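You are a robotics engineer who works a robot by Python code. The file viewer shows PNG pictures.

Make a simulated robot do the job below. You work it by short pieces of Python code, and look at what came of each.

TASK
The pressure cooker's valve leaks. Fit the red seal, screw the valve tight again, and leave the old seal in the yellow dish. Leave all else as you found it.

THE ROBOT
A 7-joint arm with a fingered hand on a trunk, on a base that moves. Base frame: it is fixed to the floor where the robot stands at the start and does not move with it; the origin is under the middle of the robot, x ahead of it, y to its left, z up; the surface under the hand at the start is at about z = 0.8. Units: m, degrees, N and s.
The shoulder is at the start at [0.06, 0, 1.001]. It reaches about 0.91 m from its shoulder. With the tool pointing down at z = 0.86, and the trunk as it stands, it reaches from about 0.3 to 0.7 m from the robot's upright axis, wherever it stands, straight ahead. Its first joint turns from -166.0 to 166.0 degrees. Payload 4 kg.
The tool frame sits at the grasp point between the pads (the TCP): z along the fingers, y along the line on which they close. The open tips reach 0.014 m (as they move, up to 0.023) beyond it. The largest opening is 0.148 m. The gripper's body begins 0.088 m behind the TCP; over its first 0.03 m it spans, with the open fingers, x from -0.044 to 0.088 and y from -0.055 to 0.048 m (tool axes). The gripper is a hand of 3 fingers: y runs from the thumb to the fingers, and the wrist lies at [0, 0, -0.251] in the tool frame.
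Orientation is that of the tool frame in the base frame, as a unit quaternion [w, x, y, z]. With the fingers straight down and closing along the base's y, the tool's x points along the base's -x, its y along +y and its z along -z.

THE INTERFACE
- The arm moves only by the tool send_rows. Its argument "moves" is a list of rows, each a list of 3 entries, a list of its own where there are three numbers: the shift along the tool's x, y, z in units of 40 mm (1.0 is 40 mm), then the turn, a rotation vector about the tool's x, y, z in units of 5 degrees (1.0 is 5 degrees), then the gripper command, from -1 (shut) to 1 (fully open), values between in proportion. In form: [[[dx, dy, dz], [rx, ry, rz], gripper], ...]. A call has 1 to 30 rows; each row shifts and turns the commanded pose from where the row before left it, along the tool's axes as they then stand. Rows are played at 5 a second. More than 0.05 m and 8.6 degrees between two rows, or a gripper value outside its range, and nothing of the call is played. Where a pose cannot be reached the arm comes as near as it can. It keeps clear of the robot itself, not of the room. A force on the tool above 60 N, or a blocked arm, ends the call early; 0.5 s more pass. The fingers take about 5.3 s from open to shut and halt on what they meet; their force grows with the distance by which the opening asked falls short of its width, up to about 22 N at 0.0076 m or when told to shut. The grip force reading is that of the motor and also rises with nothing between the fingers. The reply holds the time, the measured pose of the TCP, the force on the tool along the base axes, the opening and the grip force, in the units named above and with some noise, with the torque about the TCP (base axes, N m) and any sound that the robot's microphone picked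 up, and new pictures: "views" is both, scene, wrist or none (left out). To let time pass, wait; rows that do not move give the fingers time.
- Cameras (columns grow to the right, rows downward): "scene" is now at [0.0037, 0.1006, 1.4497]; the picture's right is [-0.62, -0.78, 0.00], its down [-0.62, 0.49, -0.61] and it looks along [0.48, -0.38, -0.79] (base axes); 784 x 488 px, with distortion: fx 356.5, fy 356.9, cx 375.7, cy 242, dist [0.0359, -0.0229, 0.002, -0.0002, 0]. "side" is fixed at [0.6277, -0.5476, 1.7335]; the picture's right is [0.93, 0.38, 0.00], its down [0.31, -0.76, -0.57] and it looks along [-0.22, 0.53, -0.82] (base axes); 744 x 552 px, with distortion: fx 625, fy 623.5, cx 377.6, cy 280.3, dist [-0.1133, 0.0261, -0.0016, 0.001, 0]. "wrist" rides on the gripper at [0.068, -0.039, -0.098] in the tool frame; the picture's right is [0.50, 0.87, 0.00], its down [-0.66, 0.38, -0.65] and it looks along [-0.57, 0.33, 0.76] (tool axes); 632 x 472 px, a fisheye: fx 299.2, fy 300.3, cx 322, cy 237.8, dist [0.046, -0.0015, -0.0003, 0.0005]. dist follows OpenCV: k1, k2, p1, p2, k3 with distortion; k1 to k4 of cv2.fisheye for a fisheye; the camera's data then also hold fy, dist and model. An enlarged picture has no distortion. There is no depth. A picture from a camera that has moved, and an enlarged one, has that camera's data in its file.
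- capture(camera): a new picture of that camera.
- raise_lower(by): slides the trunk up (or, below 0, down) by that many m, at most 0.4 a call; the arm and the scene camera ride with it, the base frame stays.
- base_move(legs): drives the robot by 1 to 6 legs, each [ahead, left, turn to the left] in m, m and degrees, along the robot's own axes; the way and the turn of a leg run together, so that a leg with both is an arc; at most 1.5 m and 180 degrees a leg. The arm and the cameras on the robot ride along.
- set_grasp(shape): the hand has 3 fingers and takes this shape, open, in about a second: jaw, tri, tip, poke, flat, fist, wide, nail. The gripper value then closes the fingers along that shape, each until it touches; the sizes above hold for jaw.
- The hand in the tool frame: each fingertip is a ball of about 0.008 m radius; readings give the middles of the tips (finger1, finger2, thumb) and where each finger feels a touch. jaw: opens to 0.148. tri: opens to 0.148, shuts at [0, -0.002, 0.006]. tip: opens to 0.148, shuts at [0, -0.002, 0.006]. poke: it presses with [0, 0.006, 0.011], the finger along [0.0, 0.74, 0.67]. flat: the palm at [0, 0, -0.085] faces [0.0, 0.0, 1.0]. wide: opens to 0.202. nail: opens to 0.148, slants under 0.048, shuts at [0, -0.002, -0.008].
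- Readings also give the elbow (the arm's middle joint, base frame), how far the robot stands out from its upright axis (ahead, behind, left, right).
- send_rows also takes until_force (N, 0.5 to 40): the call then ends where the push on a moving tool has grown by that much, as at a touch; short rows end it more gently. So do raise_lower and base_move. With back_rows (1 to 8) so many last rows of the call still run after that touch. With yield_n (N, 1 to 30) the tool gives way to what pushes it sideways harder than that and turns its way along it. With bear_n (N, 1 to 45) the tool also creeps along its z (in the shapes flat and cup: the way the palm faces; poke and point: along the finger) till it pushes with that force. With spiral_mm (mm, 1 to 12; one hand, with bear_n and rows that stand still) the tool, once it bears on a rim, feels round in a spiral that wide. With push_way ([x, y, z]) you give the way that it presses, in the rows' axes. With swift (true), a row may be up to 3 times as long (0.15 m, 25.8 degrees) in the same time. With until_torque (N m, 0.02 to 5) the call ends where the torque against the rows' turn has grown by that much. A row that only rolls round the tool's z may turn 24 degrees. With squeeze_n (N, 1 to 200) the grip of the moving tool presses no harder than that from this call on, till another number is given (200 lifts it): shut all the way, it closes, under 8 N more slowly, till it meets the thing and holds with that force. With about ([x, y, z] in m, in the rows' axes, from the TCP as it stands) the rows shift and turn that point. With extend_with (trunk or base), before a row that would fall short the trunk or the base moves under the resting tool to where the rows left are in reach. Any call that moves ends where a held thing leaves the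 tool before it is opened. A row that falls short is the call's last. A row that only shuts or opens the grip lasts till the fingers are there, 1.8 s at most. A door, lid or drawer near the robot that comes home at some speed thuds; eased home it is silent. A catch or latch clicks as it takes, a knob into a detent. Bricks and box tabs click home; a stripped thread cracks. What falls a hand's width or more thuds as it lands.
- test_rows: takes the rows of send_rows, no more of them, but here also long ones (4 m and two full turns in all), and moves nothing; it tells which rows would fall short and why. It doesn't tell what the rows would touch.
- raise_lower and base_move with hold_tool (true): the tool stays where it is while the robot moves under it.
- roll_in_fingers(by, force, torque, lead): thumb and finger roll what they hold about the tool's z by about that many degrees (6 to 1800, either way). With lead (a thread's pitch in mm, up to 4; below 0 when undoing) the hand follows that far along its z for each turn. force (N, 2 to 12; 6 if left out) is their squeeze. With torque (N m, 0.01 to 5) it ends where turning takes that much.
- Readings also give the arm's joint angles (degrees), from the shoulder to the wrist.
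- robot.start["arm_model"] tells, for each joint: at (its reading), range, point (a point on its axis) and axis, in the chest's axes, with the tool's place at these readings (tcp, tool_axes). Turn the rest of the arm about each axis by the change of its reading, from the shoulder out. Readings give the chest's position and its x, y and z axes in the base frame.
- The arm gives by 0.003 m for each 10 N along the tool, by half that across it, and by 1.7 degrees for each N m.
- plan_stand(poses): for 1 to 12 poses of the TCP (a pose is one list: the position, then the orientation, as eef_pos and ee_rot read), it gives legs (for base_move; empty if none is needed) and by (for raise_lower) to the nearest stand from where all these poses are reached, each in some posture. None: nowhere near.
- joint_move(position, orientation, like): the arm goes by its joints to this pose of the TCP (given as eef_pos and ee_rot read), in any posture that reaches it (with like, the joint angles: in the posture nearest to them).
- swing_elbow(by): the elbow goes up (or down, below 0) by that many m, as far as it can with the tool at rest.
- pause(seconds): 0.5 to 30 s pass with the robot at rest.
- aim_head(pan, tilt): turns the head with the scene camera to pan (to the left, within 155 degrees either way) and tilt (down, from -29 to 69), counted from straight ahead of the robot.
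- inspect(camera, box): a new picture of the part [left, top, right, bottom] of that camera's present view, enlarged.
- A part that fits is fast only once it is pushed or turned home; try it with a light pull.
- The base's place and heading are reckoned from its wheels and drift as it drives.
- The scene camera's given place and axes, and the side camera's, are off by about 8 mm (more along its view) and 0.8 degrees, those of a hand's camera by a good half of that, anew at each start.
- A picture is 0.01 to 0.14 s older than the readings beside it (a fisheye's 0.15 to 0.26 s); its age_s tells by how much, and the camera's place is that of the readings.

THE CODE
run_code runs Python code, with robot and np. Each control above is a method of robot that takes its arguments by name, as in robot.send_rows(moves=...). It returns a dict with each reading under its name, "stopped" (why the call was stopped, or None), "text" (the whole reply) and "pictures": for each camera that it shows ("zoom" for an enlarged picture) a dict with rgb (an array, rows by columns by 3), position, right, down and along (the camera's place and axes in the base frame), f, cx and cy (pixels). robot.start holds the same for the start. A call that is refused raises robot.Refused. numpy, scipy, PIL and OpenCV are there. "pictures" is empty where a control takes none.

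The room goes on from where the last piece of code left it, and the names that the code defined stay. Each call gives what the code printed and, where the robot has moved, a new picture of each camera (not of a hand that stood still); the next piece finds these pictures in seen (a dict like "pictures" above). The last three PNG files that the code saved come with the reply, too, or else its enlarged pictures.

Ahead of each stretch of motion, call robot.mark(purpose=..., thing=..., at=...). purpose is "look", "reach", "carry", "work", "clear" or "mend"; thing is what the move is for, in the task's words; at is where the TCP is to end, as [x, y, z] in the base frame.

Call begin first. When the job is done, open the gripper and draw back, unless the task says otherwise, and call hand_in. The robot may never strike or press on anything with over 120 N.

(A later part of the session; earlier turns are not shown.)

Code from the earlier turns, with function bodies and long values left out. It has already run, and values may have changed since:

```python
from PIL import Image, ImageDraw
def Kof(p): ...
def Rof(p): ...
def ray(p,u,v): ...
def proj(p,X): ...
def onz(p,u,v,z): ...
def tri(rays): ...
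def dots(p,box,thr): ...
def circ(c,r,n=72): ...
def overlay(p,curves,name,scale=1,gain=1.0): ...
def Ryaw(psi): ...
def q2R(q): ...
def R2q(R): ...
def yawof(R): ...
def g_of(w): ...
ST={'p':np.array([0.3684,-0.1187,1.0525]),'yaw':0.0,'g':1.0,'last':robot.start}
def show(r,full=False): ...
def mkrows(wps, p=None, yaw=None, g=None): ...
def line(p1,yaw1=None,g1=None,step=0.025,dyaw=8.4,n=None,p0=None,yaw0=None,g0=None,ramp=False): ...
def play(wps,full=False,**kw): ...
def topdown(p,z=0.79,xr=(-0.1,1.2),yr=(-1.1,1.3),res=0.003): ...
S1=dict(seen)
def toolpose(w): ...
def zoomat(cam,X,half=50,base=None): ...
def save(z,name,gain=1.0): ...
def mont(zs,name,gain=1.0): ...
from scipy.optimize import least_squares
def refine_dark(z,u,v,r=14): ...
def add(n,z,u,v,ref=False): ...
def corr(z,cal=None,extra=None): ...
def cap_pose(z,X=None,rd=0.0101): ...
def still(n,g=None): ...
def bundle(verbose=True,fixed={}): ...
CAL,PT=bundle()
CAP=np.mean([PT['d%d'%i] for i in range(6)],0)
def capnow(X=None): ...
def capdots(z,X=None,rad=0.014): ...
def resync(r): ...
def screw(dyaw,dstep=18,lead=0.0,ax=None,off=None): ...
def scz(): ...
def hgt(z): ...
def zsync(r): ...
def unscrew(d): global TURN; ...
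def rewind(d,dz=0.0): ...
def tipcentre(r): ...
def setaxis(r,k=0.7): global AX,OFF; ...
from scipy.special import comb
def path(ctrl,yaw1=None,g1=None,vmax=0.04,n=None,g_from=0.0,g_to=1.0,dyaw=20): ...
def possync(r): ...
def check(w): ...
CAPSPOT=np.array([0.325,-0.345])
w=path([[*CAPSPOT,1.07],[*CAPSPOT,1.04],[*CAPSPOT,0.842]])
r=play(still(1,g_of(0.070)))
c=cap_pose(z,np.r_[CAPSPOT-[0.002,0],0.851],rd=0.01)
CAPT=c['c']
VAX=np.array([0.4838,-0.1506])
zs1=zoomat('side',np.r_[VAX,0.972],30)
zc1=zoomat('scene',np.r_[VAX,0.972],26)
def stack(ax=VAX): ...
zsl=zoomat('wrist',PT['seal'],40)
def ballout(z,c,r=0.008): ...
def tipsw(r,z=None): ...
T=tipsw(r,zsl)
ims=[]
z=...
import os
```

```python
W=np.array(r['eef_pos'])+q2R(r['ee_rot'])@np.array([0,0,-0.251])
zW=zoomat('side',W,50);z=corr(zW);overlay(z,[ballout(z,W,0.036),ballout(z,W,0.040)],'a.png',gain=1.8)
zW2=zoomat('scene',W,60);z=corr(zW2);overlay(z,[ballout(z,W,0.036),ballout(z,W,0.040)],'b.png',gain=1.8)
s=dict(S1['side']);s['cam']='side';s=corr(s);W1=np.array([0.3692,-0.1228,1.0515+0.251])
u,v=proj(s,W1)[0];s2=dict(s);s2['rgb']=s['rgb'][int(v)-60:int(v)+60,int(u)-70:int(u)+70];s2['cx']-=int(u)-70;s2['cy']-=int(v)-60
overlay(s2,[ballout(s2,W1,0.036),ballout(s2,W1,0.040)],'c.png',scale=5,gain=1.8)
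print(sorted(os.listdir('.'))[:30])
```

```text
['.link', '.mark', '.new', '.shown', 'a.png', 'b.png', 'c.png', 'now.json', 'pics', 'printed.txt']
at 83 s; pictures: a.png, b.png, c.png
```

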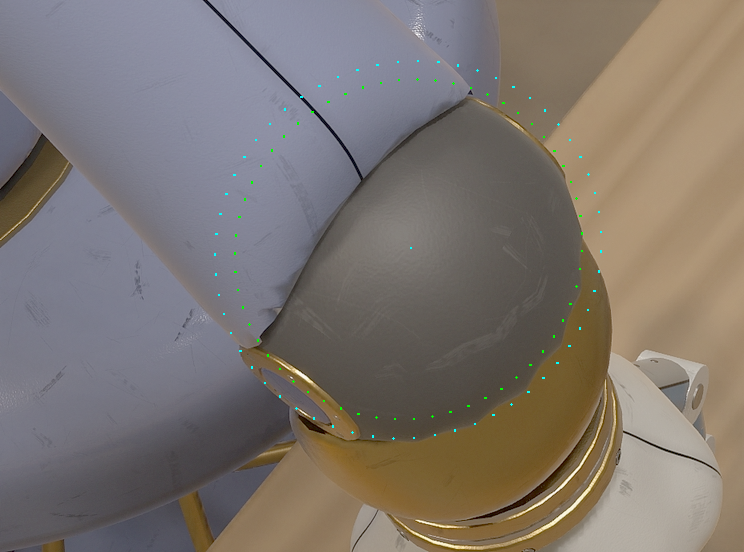

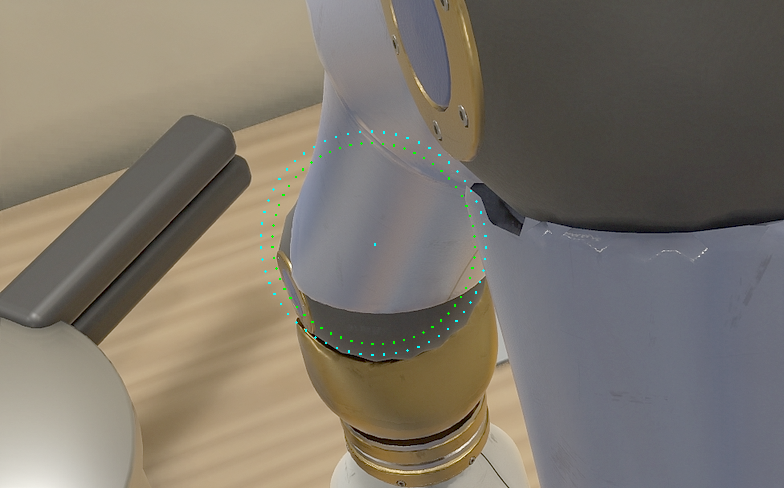

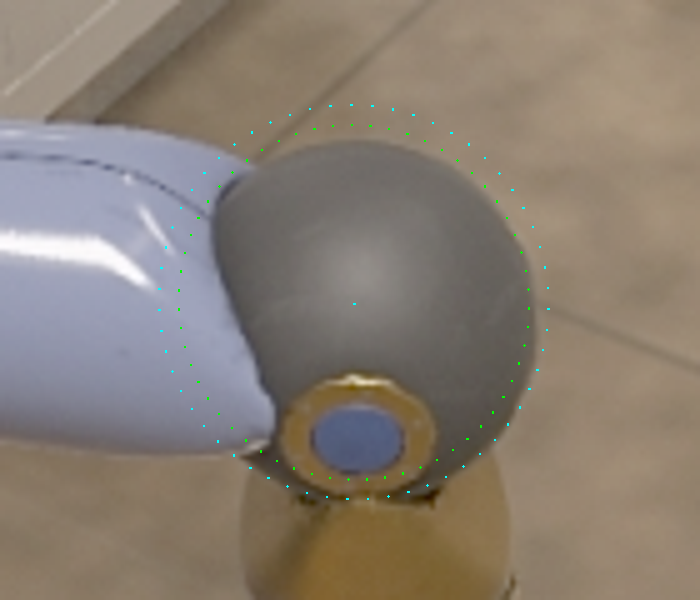

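```python
sS=dict(S1['side']);sS['cam']='side'
add('W',zW,409,265);add('W',zW2,378,256)
add('W1',sS,(357.5+.5)/5-.5+int(u)-70,(321+.5)/5-.5+int(v)-60)
zsl['vid']=5;add('seal',zsl,375,305);add('m1',zsl,521,72)
_tri=tri
def tri(rays):
    if len(rays)==1: return W1.copy(),[0]
    return _tri(rays)
FIX={'W':(W.copy(),0.001),'W1':(W1.copy(),0.001)}
CAL0=CAL;CAL,PT=bundle(fixed=FIX)
CAP=np.mean([PT['d%d'%i] for i in range(6)],0);print('cap',CAP,np.mean([np.linalg.norm(PT['d%d'%i]-CAP) for i in range(6)]))
DZ=CAP[2]-1.0058;print(DZ)
VAX=CAP[:2].copy()
def stack(ax=None,dz=None):
    ax=VAX if ax is None else ax; dz=DZ if dz is None else dz
    return [circ([*ax,0.949+dz],0.027),circ([*ax,0.949+dz],0.014),circ([*ax,0.961+dz],0.016),circ([*ax,0.971+dz],0.016),circ([*ax,0.982+dz],0.010),circ([*ax,0.9975+dz],0.004,24)]
overlay(corr(zs1),stack(),'a.png',gain=1.4);overlay(corr(zc1),stack(),'b.png',gain=1.4)
z=zoomat('wrist',T[0],55);overlay(corr(z),[ballout(corr(z),t) for t in T],'c.png',gain=1.8)
```

```text
cost 10.470810396233608 128
wrist [ 0.0015 -0.0033 -0.0055  0.0052  0.0025  0.0033] [0.0006 0.0006 0.0012 0.0013 0.0014 0.0033]
scene [-0.0003 -0.0016  0.0031 -0.0096  0.0049  0.0007] [0.0018 0.0019 0.0018 0.0015 0.0023 0.0034]
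side [-0.0031 -0.0071 -0.0021  0.0088 -0.002   0.0119] [0.0031 0.0024 0.0027 0.0025 0.0039 0.0037]
[[ 0.0001  0.0001 -0.0004  0.0006  0.0004  0.      0.    ]
 [ 0.0001  0.0004 -0.0005  0.0002  0.0006 -0.0001 -0.0007]
 [ 0.0002  0.0004  0.0003 -0.     -0.0009 -0.0001 -0.0009]
 [ 0.0001  0.0001  0.0002 -0.      0.0003  0.0001  0.0019]
 [-0.0004 -0.0005  0.0005  0.      0.      0.0004 -0.    ]
 [-0.0002 -0.0003  0.0002 -0.0002 -0.0002 -0.0007  0.    ]]
W [ 0.3264 -0.3444  1.0782] [0.0007 0.0007 0.0009]
W1 [ 0.3694 -0.1229  1.3023] [0.0009 0.001  0.001 ]
cc [0.5091 0.0667 0.8005] [0.0011 0.0012 0.0019]
d0 [ 0.4936 -0.1509  1.0114] [0.0004 0.0004 0.0012]
d1 [ 0.4891 -0.142   1.0113] [0.0004 0.0004 0.0012]
d2 [ 0.4791 -0.1415  1.0113] [0.0004 0.0004 0.0012]
d3 [ 0.4737 -0.1499  1.0113] [0.0004 0.0003 0.0012]
d4 [ 0.4782 -0.1588  1.0113] [0.0004 0.0004 0.0012]
d5 [ 0.4882 -0.1593  1.0114] [0.0004 0.0004 0.0012]
h1 [0.5791 0.1621 0.8274] [0.0013 0.0017 0.002 ]
h2 [0.6095 0.2698 0.8275] [0.0017 0.0029 0.0025]
m1 [ 0.4745 -0.4648  0.8015] [0.0011 0.001  0.0015]
m2 [ 0.4491 -0.6322  0.8017] [0.0018 0.002  0.0017]
n1 [0.6631 0.1279 0.8238] [0.0014 0.0016 0.002 ]
n2 [0.6772 0.1781 0.8237] [0.0016 0.0018 0.0021]
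seal [ 0.5168 -0.5161  0.8153] [0.0014 0.0011 0.0015]
cap [ 0.4836 -0.1504  1.0114] 0.009985623745608916
0.005552708397306372
at 83 s; pictures: a.png, b.png, c.png
```

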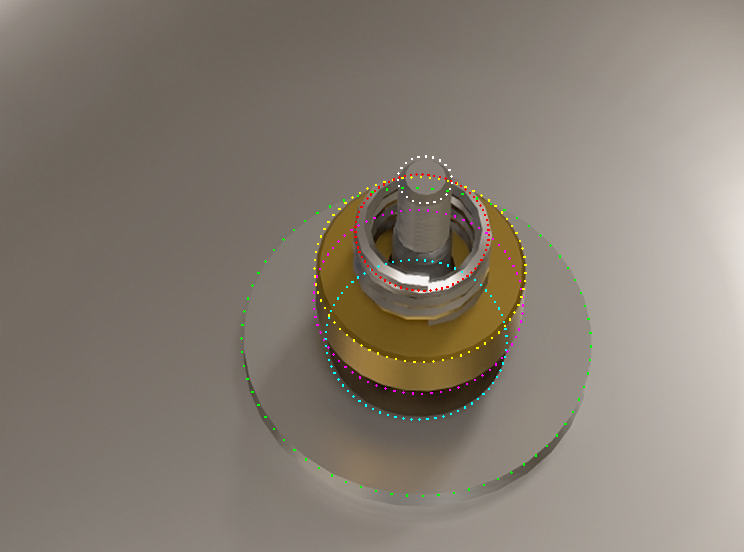

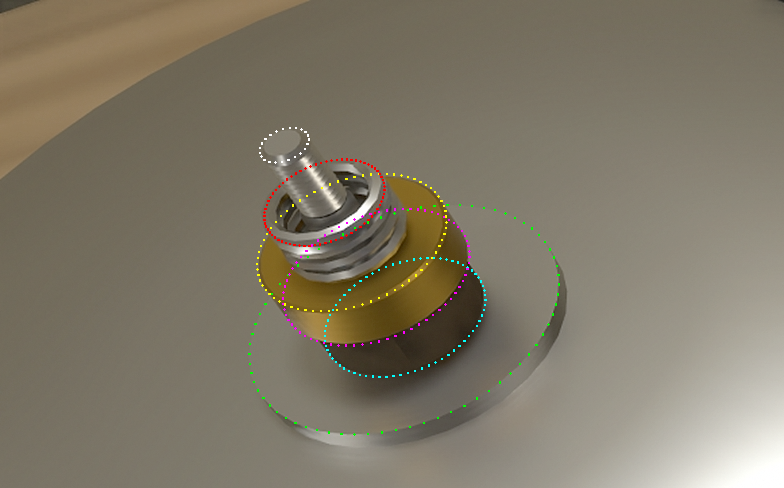

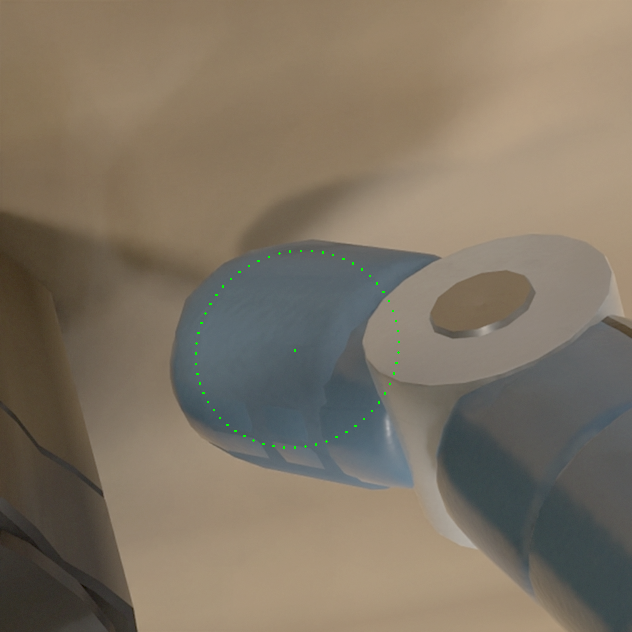

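```python
CAPT=CAPT+[0,0,DZ]
robot.mark(purpose='reach',thing="the valve's brass disc with its spring",at=[0.484,-0.150,0.978])
def spline(pts,yaw1=None,g1=None,vmax=0.04,g_from=0.0,g_to=1.0,y_from=0.0,y_to=1.0,dyaw=20,rad=0.05):
    # polyline with rounded corners, eased at both ends
    P=[ST['p'].copy()]+[np.array(c,float) for c in pts];B=[P[0]];t=np.linspace(0,1,40)[:,None]
    rads=rad if hasattr(rad,'__len__') else [rad]*len(P)
    for i in range(1,len(P)-1):
        a=P[i-1]-P[i];b=P[i+1]-P[i];la,lb=np.linalg.norm(a),np.linalg.norm(b)
        A=P[i]+a/la*min(rads[i-1],la*(0.5 if i>1 else 1));C=P[i]+b/lb*min(rads[i-1],lb*(0.5 if i<len(P)-2 else 1))
        B+=list((1-t)**2*A+2*t*(1-t)*P[i]+t**2*C)
    B=np.array(B+[P[-1]]); s=np.r_[0,np.cumsum(np.linalg.norm(np.diff(B,axis=0),axis=1))]
    y0=ST['yaw'];yaw1=y0 if yaw1 is None else yaw1;g0=ST['g'];g1=g0 if g1 is None else g1
    n=int(max(4,np.ceil(s[-1]/vmax)+2,np.ceil(abs(yaw1-y0)/dyaw/(y_to-y_from))+2))
    v=np.ones(n);v[0]=.35;v[-1]=.25;v[1]=.75;v[-2]=.65;f=np.cumsum(v)/v.sum()
    return [(np.array([np.interp(a*s[-1],s,B[:,j]) for j in range(3)]),y0+(yaw1-y0)*np.clip((a-y_from)/(y_to-y_from),0,1),g0+(g1-g0)*np.clip((a-g_from)/(g_to-g_from),0,1)) for a in f]
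possync(r)
w=spline([[*ST['p'][:2],0.99],[*VAX,1.07],[*VAX,1.02]],g1=g_of(0.05),g_from=0.3,g_to=0.8,rad=[0.08,0.04])
check(w)
r=play(w+still(1))
def valvepic(name,zc=0.98,half=60,extra=[]):
    z=zoomat('wrist',np.r_[VAX,zc],half);print('tp',z['tp']);overlay(corr(z),stack()+extra,name,gain=1.3);return z
zv=valvepic('a.png')
```

```text
every row is in reach
n 13 [(0.25, 0.841), (0.25, 0.871), (0.25, 0.91), (0.244, 0.949), (0.225, 0.983), (0.193, 1.007), (0.156, 1.02), (0.119, 1.032), (0.081, 1.044), (0.044, 1.056), (0.007, 1.054), (0.0, 1.03), (0.0, 1.02)]
Traceback (most recent call last):
  File "code37", line 20, in <module>
    r=play(w+still(1))
  File "code8", line 36, in play
    r=robot.send_rows(moves=rows,**kw)
Refused: row 14 steps farther than a row can; nothing moved
at 83 s; pictures: scene, wrist, side
```

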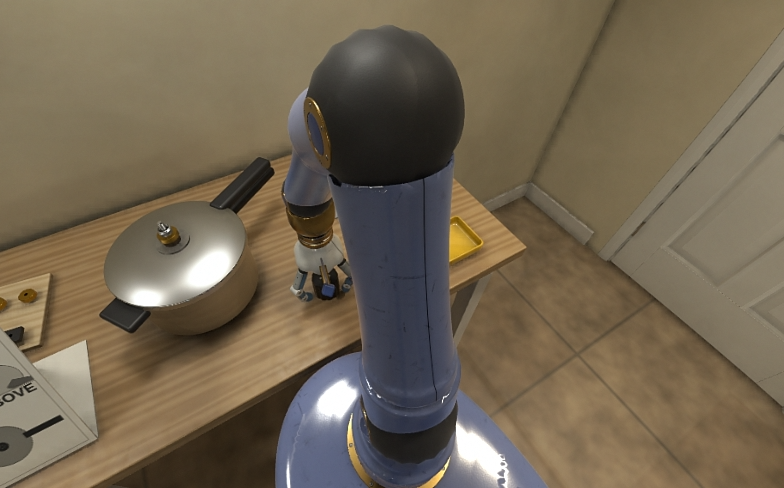

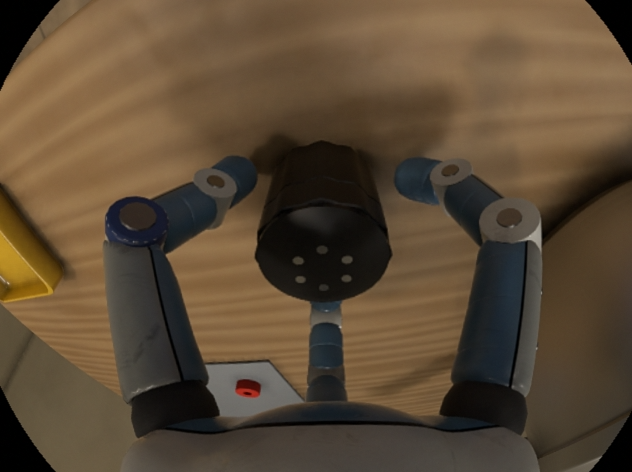

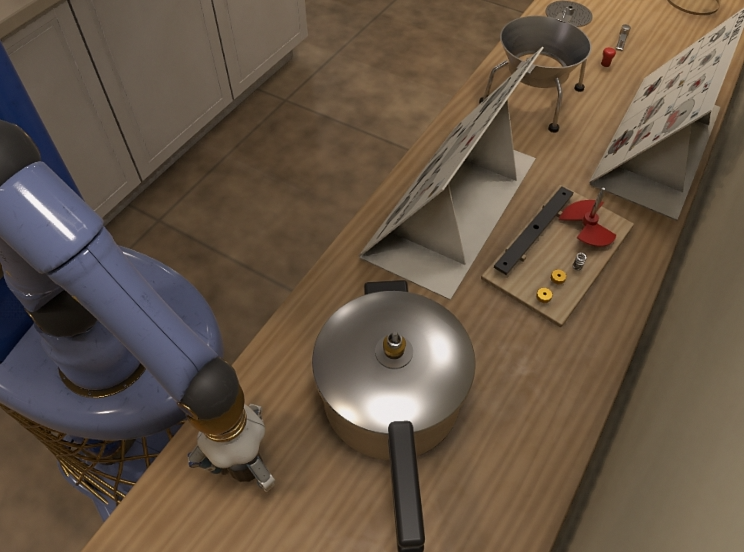

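```python
w=spline([[*ST['p'][:2],0.99],[*VAX,1.065],[*VAX,0.992]],g1=g_of(0.05),g_from=0.3,g_to=0.8,rad=[0.08,0.04])
check(w)
r=play(w+[w[-1]])
def valvepic(name,zc=0.98,half=60,extra=[]):
    z=zoomat('wrist',np.r_[VAX,zc],half);print('tp',z['tp']);overlay(corr(z),stack()+extra,name,gain=1.3);return z
zv=valvepic('a.png')
```

```text
every row is in reach
n 14 [(0.25, 0.841), (0.25, 0.869), (0.25, 0.907), (0.246, 0.945), (0.229, 0.978), (0.199, 1.002), (0.164, 1.016), (0.128, 1.027), (0.091, 1.038), (0.055, 1.048), (0.018, 1.056), (0.0, 1.026), (0.0, 1.001), (0.0, 0.992)]
t 86.4 p [0.4806, -0.1518, 0.994] yaw -52.1 z [-0.0018  0.0009] F [0.0, 0.5, -0.3] T [0.0, 0.02, 0.0] w 0.0497 gf 0.1 j7 -15.4 stop None
tp [ 0.4819 -0.1535  0.9934]
at 86 s; pictures: scene, wrist, side, a.png
```

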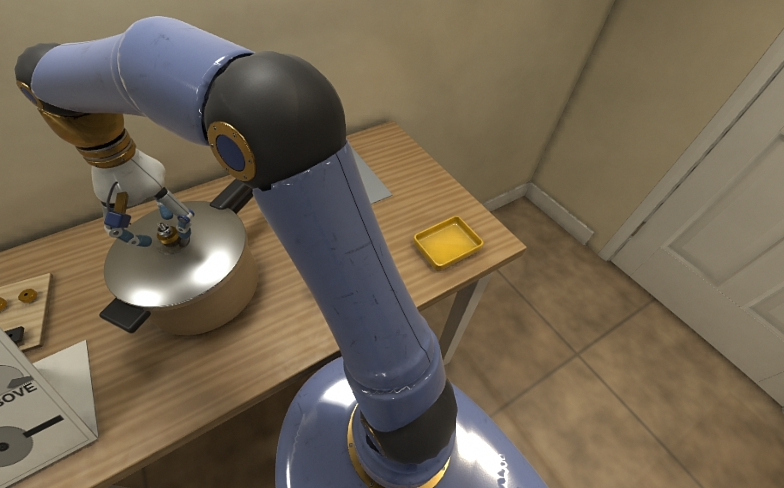

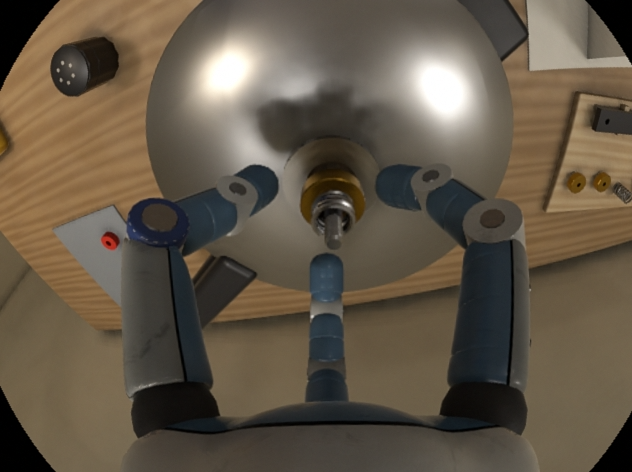

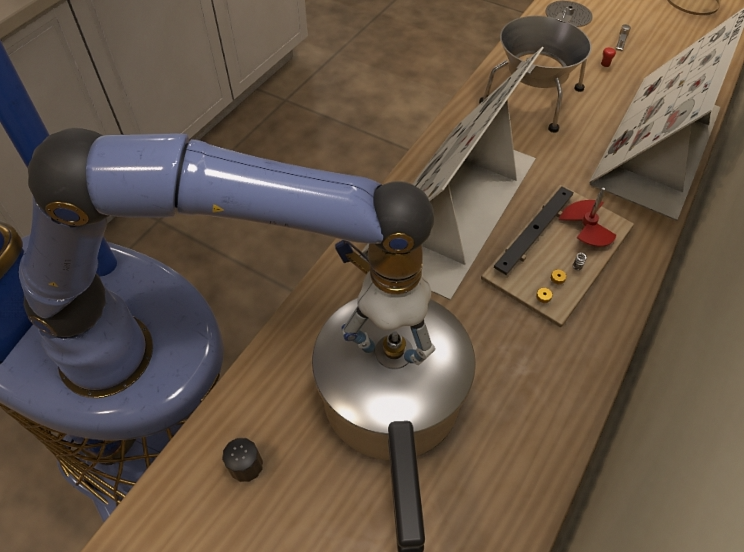

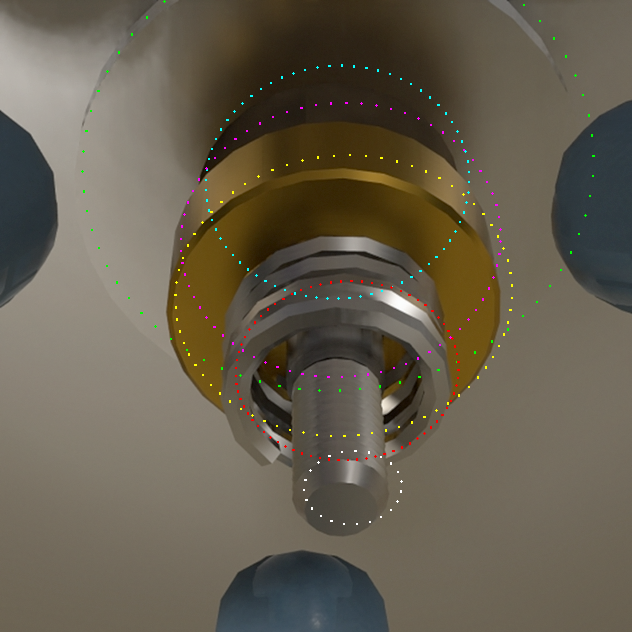

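```python
from scipy.ndimage import map_coordinates
def cdist(zc,c,rad,pts):
    uv=proj(zc,circ(c,rad,361));out=[]
    ce=uv.mean(0)
    for q in np.array(pts,float):
        i=np.argmin(((uv[:-1]-q)**2).sum(1));t=uv[i+1]-uv[i-1 if i else -2];n=np.array([t[1],-t[0]]);n/=np.linalg.norm(n)
        if n@(uv[i]-ce)<0:n=-n
        out.append(n@(q-uv[i]))
    return out
def fitc(z,X0,feats,zs=None):
    # feats: (dz, radius, points); radius 0 = a centre point
    zc=corr(z);X0=np.array(X0,float)
    def res(x):
        o=[]
        for dz,rad,pts in feats:
            o+=list((proj(zc,x+[0,0,dz])[0]-pts[0])) if rad==0 else cdist(zc,x+[0,0,dz],rad,pts)
        if zs: o.append((x[2]-X0[2])/zs)
        return np.array(o)
    s=least_squares(res,X0,x_scale=0.001,diff_step=1e-5)
    it=z['tR'].T@(s.x-z['tp']) if 'tR' in z else None
    print('fit',s.x,'rel',None if it is None else s.x-z['tp'],'intool',it,'res',s.fun.round(1));return s.x
X=fitc(zv,[*VAX,0.977],[(0.026,0,[(341,508)]),(-0.0005,0.016,[(167,310),(500,305),(340,169)]),(-0.0095,0.016,[(340,122)])])
print(ST['p'])
```

```text
fit [ 0.484  -0.1516  0.9783] rel [ 0.0022  0.0019 -0.015 ] intool [0.0001 0.0028 0.015 ] res [ 0.1 -1.9 -2.3 -2.2  1.7  0.4]
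[ 0.4836 -0.1504  0.992 ]
at 86 s; pictures: none, as the robot has not moved
```

```python
w=line(ST['p']+[0.0014,0.0014,-0.014],g1=g_of(0.042),n=3,ramp=True)
r=play(w+[w[-1]]*2)
zv=zoomat('wrist',np.r_[VAX,0.98],70);save(zv,'a.png',1.3)
```

```text
t 87.5 p [0.4836, -0.1497, 0.9786] yaw -52.1 z [-0.0018  0.0009] F [0.5, 0.2, 0.6] T [-0.02, 0.02, 0.01] w 0.0418 gf 0.1 j7 -14.9 stop None
at 88 s; pictures: scene, wrist, side, a.png
```

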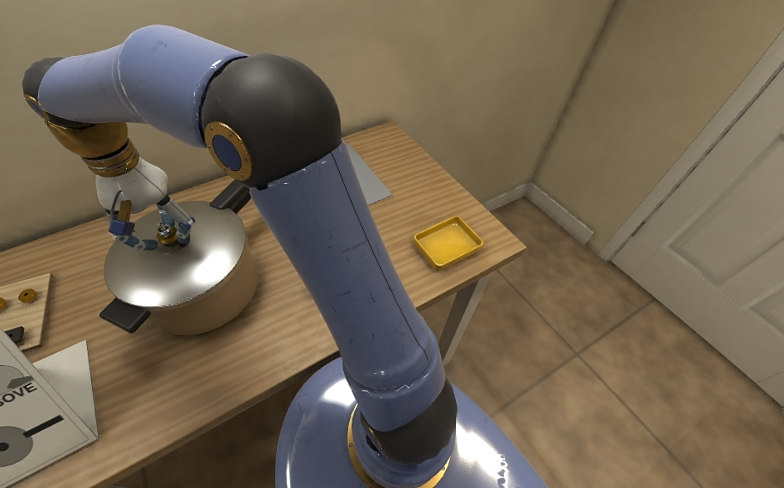

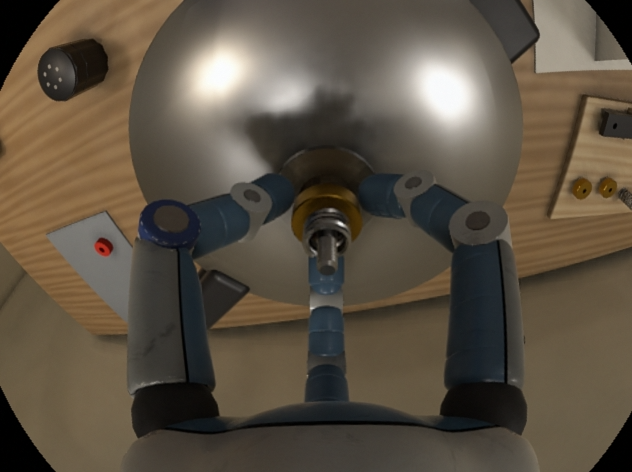

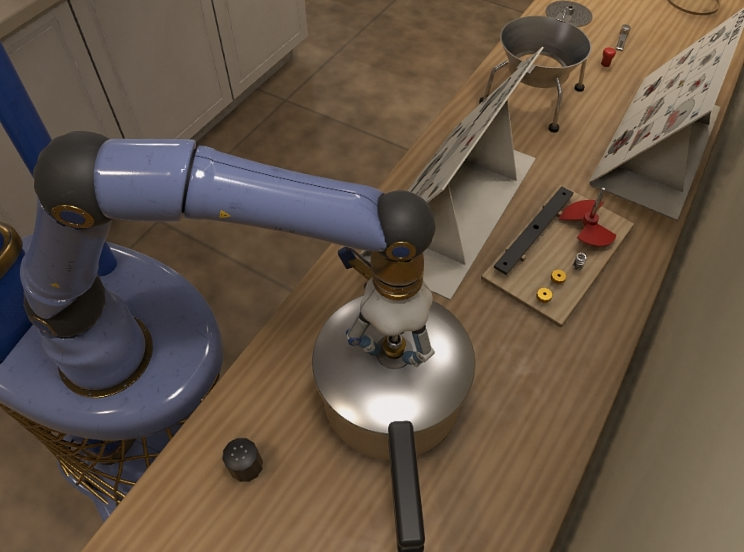

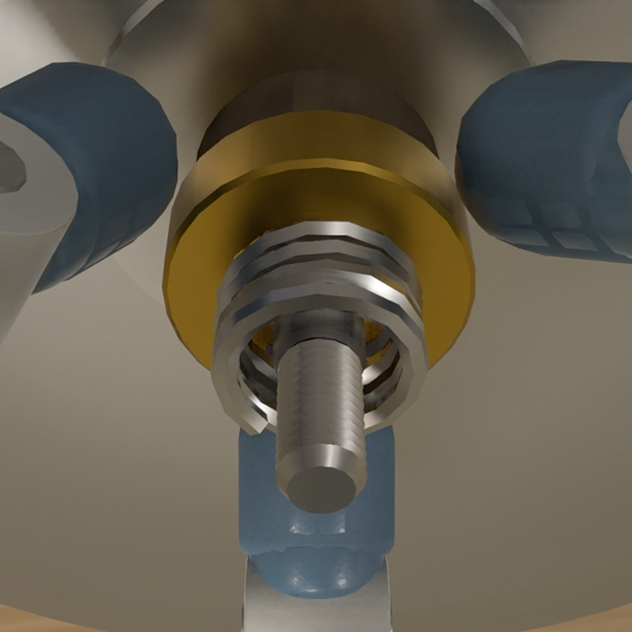

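```python
X=fitc(zv,[*VAX,0.977],[(0.026,0,[(321,489)]),(-0.0005,0.016,[(162,280),(476,275),(320,158)]),(-0.0095,0.016,[(320,111)])])
rel=X-zv['tp']
if np.linalg.norm(rel[:2])<0.0015 and abs(rel[2]+0.0005)<0.0018:
    r=play(still(3,-1),squeeze_n=9,full=True)
    zv2=zoomat('wrist',np.r_[VAX,0.98],70);save(zv2,'a.png',1.3)
    save(zoomat('scene',np.r_[VAX,0.978],30),'b.png',1.4);save(zoomat('side',np.r_[VAX,0.978],35),'c.png',1.4)
```

```text
fit [ 0.4822 -0.1522  0.9785] rel [ 0.0001 -0.0005  0.0006] intool [-0.0004 -0.0002 -0.0006] res [ 0.3 -1.4 -1.9 -1.6  2.2 -0.4]
time_s: 89.1
eef_pos: [0.4835, -0.1497, 0.9785]
ee_rot: [-0.001, 0.439, 0.898, 0.0]
contact_force: [-0.1, 0.4, 0.1]
mean force: [0.06, -0.11, 0.2]
ft_torque: [0.02, -0.01, 0.01]
gripper_width: 0.0293
grip_force: 6.0
shape: jaw
fingertips: [[0.0183, 0.0094, 0.0048], [-0.0177, 0.0094, 0.0048], [0.0004, -0.0212, 0.0053]]
touch: [[0.0124, 0.008, 0.005], [-0.0128, 0.0085, 0.0052], [0.0009, -0.0161, 0.005]]
joint angles: [-0.3, 23.7, 21.5, 86.0, -8.9, 72.0, -14.9]
elbow: [0.1869, -0.2681, 1.2949]
joints allow a turn about the tool's z of: [200.0, -190.0]
trunk travel left (down, up): [-0.435, 0.155]
robot x, y, heading: [-0.0441, -0.282, -0.1]
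stands out: [0.584, 0.332, 0.326, 0.322]
chest position: [-0.0398, -0.2836, 1.0009]
chest axes: [[1.0, -0.0005, -0.0001], [0.0005, 1.0, -0.0001], [0.0001, 0.0001, 1.0]]
head pan, tilt: [-38.4, 52.3]
at 89 s; pictures: scene, wrist, side, a.png, b.png, c.png
```

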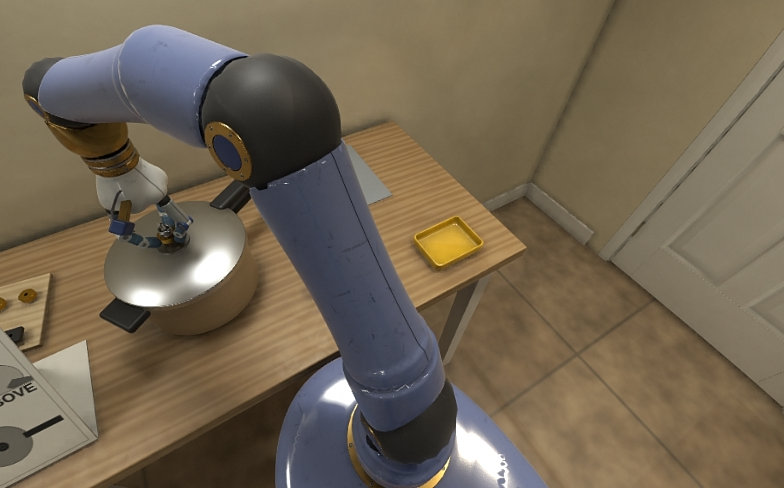

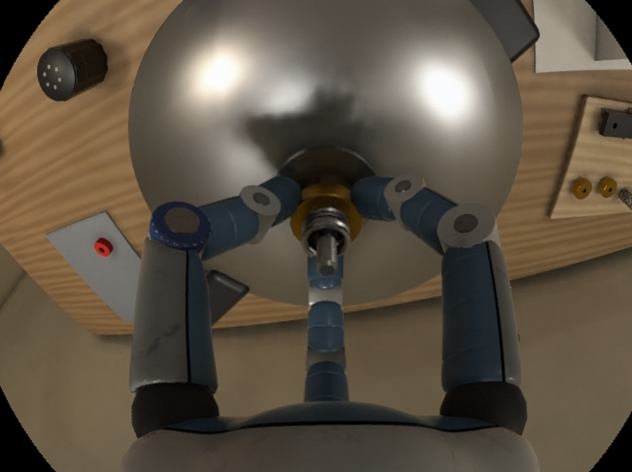

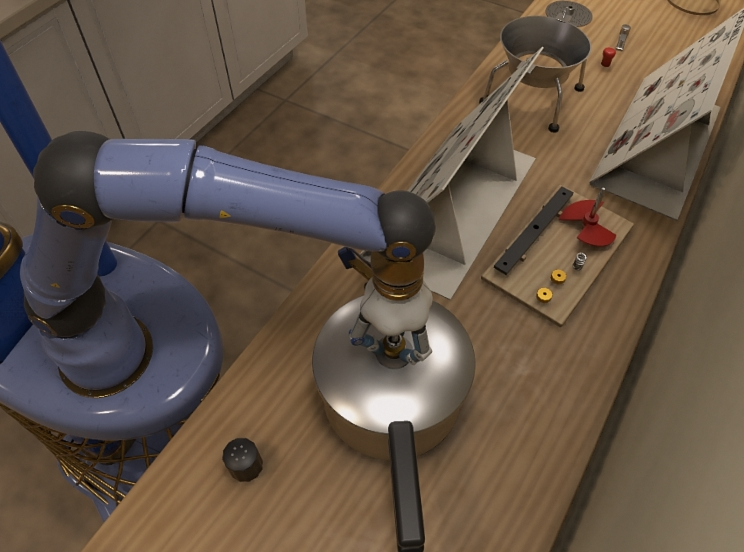

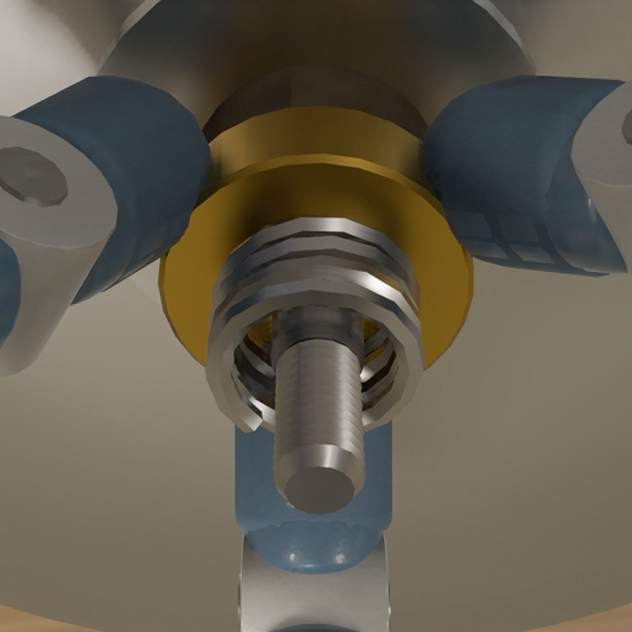

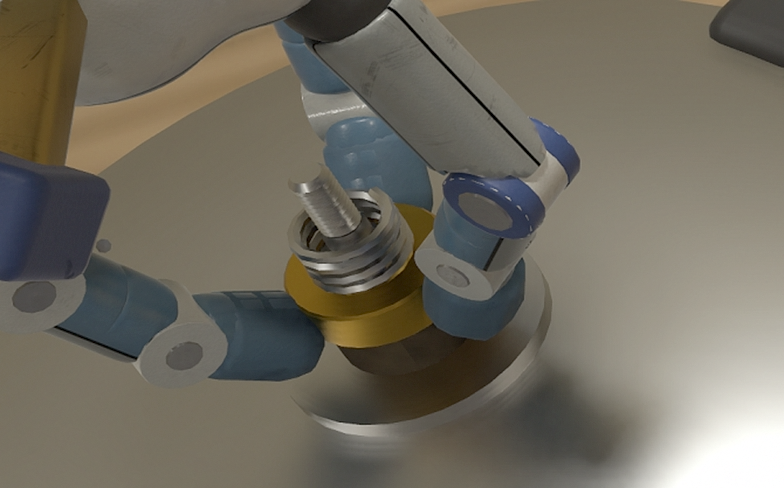

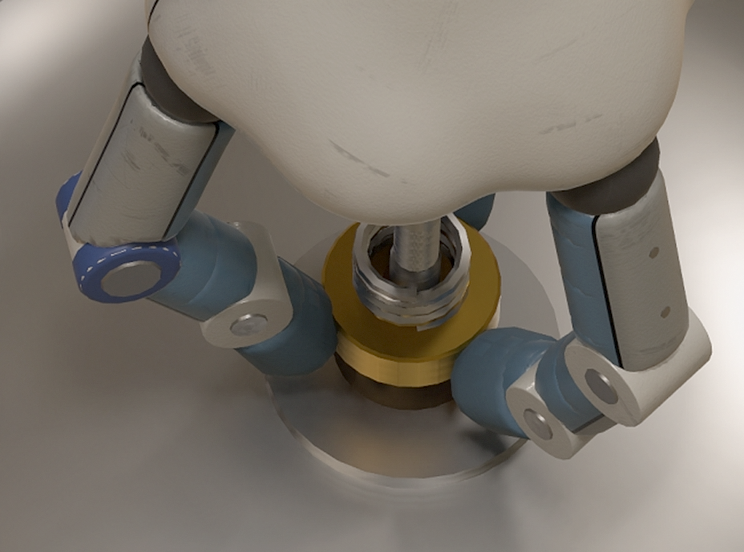

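```python
DISCSPOT=np.array([0.42,-0.415])
robot.mark(purpose='carry',thing="the valve's brass disc with its spring, to the table",at=[*DISCSPOT,0.813])
PGRIP=ST['p'].copy();print(PGRIP)
r=play(line(ST['p']+[0,0,0.025],step=0.005),until_force=6,full=True)
save(zoomat('scene',np.r_[VAX,0.985],32),'b.png',1.4)
```

```text
[ 0.485 -0.149  0.978]
time_s: 90.9
eef_pos: [0.4833, -0.1509, 1.0017]
ee_rot: [-0.001, 0.439, 0.898, 0.0]
contact_force: [-0.7, 0.1, -0.4]
ft_torque: [0.0, 0.03, -0.02]
gripper_width: 0.0272
grip_force: 8.3
shape: jaw
fingertips: [[0.0182, 0.0101, 0.006], [-0.018, 0.0094, 0.005], [0.0004, -0.0212, 0.0053]]
touch: [[0.0134, 0.0071, 0.0065], [-0.0123, 0.0088, 0.0054], [0.0007, -0.0148, 0.0052]]
joint angles: [-0.4, 22.9, 21.6, 82.7, -8.5, 76.0, -15.3]
elbow: [0.1819, -0.2692, 1.2979]
joints allow a turn about the tool's z of: [200.0, -190.0]
trunk travel left (down, up): [-0.435, 0.155]
robot x, y, heading: [-0.0441, -0.282, -0.1]
stands out: [0.584, 0.332, 0.326, 0.322]
chest position: [-0.0398, -0.2836, 1.0009]
chest axes: [[1.0, -0.0005, -0.0001], [0.0005, 1.0, -0.0001], [0.0001, 0.0001, 1.0]]
head pan, tilt: [-38.4, 52.3]
at 91 s; pictures: scene, wrist, side, b.png
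```

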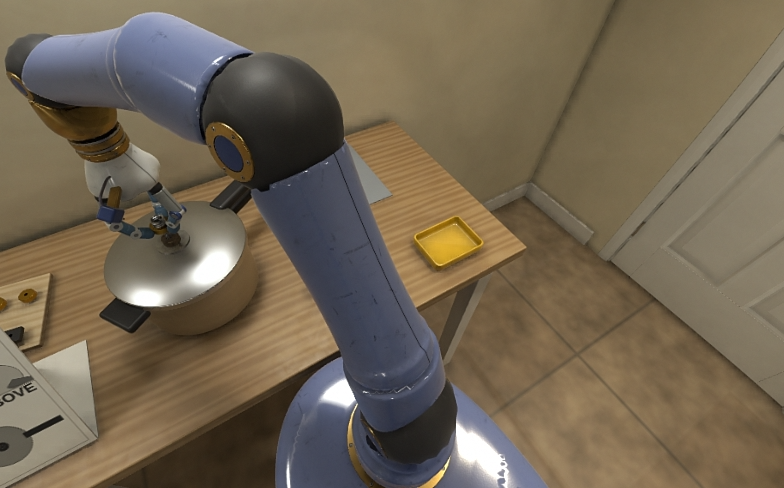

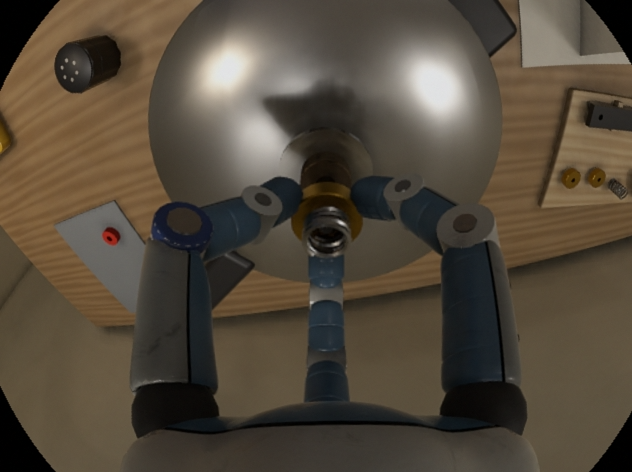

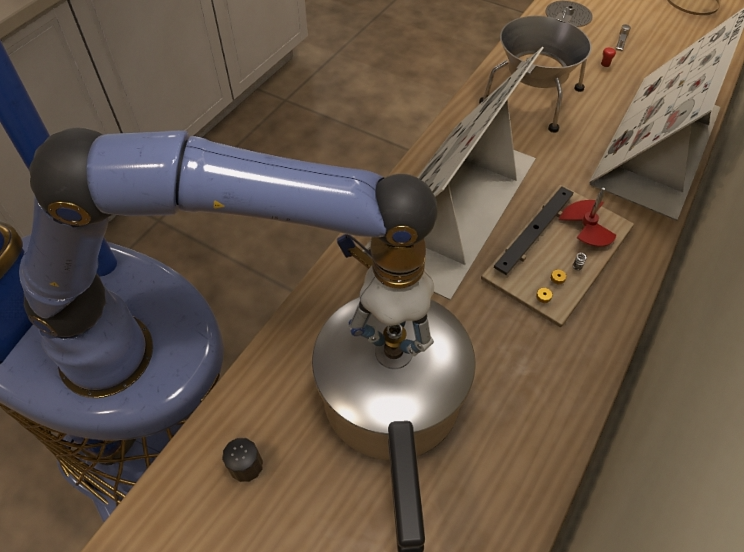

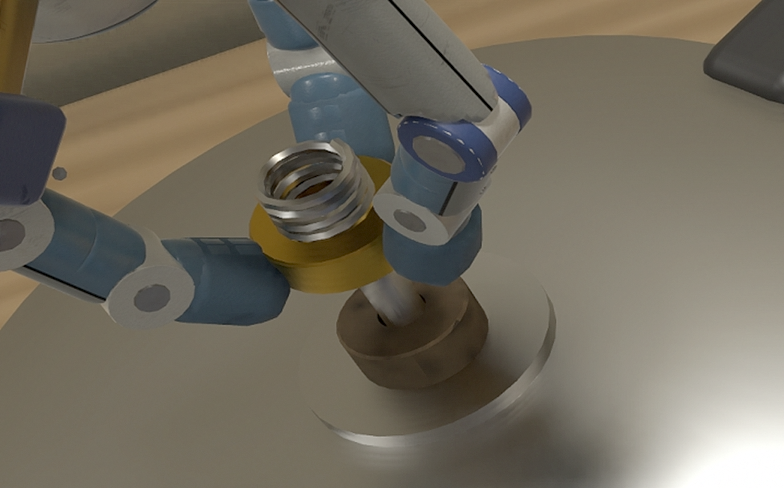

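```python
r=play(line(ST['p']+[0,0,0.02],step=0.005),until_force=6)
if not r['stopped']:
    zref_disc={c:zoomat(c,np.r_[VAX,1.0],h) for c,h in(('scene',32),('side',35),('wrist',70))}
    w=spline([ST['p']+[0,0,0.03],[*DISCSPOT,1.0],[*DISCSPOT,0.826]],rad=[0.025,0.09])
    check(w);r=play(w)
    r=play(line([*DISCSPOT,0.804],step=0.002),until_force=2.5,full=True)
    save(zoomat('wrist',np.array(r['eef_pos']),70),'a.png',1.3);save(zoomat('side',np.array(r['eef_pos']),35),'b.png',1.4)
```

```text
t 92.2 p [0.4829, -0.1495, 1.0226] yaw -52.1 z [-0.0018  0.0009] F [1.1, 0.0, -0.6] T [0.01, 0.0, 0.0] w 0.0272 gf 8.8 j7 -15.5 stop None
every row is in reach
n 14 [(0.001, 1.036), (0.02, 1.049), (0.057, 1.042), (0.093, 1.035), (0.129, 1.028), (0.166, 1.021), (0.202, 1.013), (0.235, 0.996), (0.259, 0.968), (0.27, 0.933), (0.272, 0.896), (0.272, 0.859), (0.272, 0.835), (0.272, 0.826)]
t 95.4 p [0.4167, -0.4168, 0.8263] yaw -52.1 z [-0.0018  0.0009] F [-0.6, 0.4, -0.5] T [-0.02, 0.05, 0.02] w 0.0296 gf 6.3 j7 -51.0 stop None
time_s: 97.3
eef_pos: [0.4174, -0.4166, 0.815]
ee_rot: [0.0, 0.439, 0.898, 0.0]
contact_force: [0.3, 0.1, 1.4]
ft_torque: [0.01, -0.02, -0.03]
gripper_width: 0.0287
grip_force: 8.6
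shape: jaw
fingertips: [[0.0176, 0.0112, 0.0046], [-0.018, 0.0113, 0.0061], [0.0004, -0.0212, 0.0053]]
touch: [[0.0128, 0.0079, 0.0051], [-0.0139, 0.0092, 0.0067], [0.0015, -0.0155, 0.0041]]
joint angles: [26.9, 26.2, 10.1, 113.5, -6.8, 40.9, -50.4]
elbow: [0.1837, -0.3584, 1.2846]
joints allow a turn about the tool's z of: [280.0, -170.0]
trunk travel left (down, up): [-0.435, 0.155]
robot x, y, heading: [-0.0441, -0.282, -0.1]
stands out: [0.518, 0.332, 0.326, 0.322]
chest position: [-0.0399, -0.2837, 1.0006]
chest axes: [[1.0, -0.0005, 0.0], [0.0005, 1.0, 0.0], [0.0, 0.0, 1.0]]
head pan, tilt: [-38.4, 52.3]
stopped in row 7: the force on the tool changed by as much as was asked; the commanded pose now lies on the row's line, as far along as the tool got
at 97 s; pictures: scene, wrist, side, a.png, b.png
```

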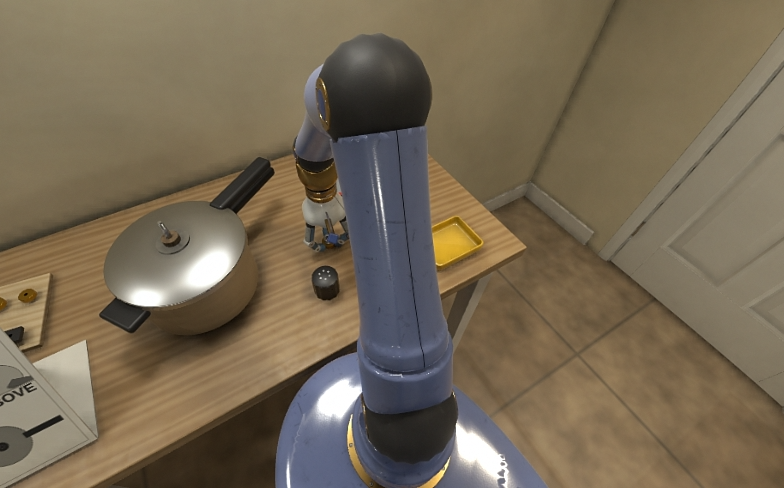

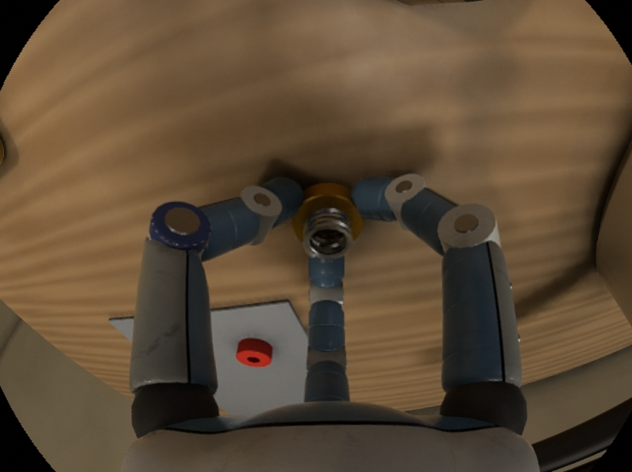

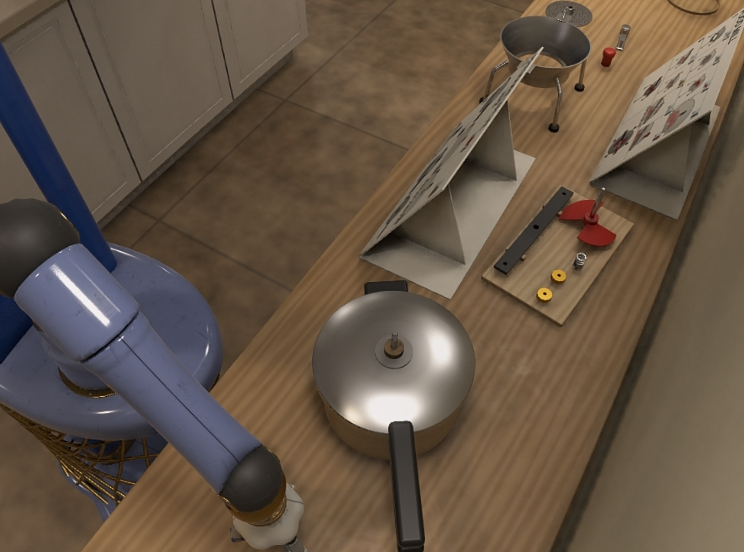

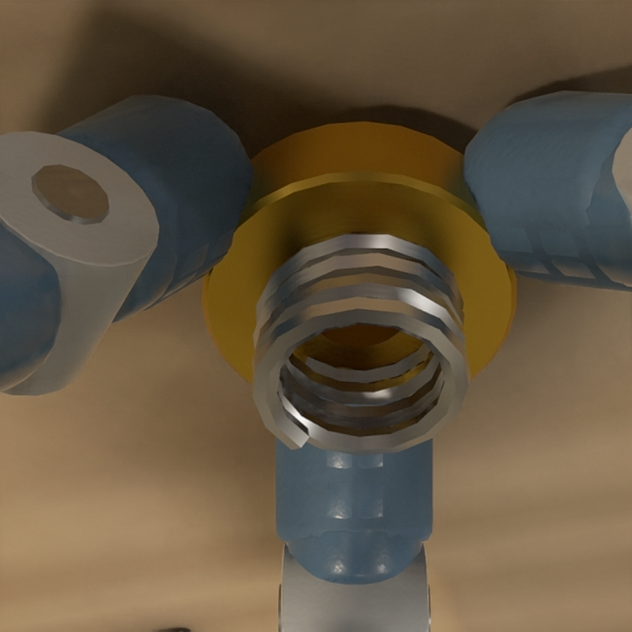

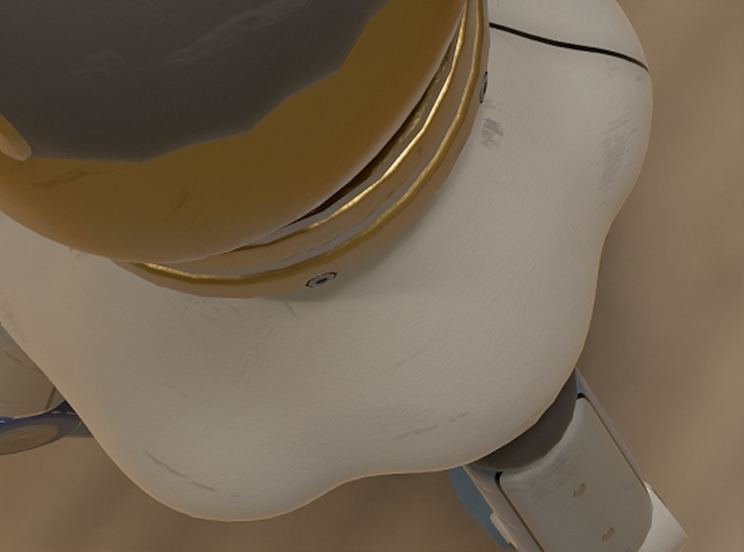

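```python
ST['yaw']=-52.0; ST['p']=np.array([*DISCSPOT,0.815])
robot.mark(purpose='clear',thing="the valve's brass disc with its spring",at=[*DISCSPOT,0.86])
r=play(still(1,g_of(0.046)))
zd=zoomat('wrist',np.array(r['eef_pos']),70);save(zd,'a.png',1.3)
zsl2=zoomat('wrist',PT['seal'],40);overlay(corr(zsl2),[circ(PT['seal'],0.014),circ(PT['seal'],0.005,24),circ(PT['seal']-[0,0,0.012],0.014)],'b.png')
zo=zoomat('scene',np.r_[VAX,0.975],26);overlay(corr(zo),[circ([*VAX,0.9545],0.027),circ([*VAX,0.9545],0.014),circ([*VAX,0.9665],0.014),circ([*VAX,1.003],0.003,24)],'c.png',gain=1.4)
```

```text
t 98.8 p [0.4173, -0.4165, 0.8153] yaw -52.1 z [-0.0018  0.0009] F [0.4, 0.3, 1.7] T [0.05, -0.05, 0.01] w 0.0493 gf 2.6 j7 -50.4 stop None
at 99 s; pictures: scene, wrist, side, a.png, b.png, c.png
```

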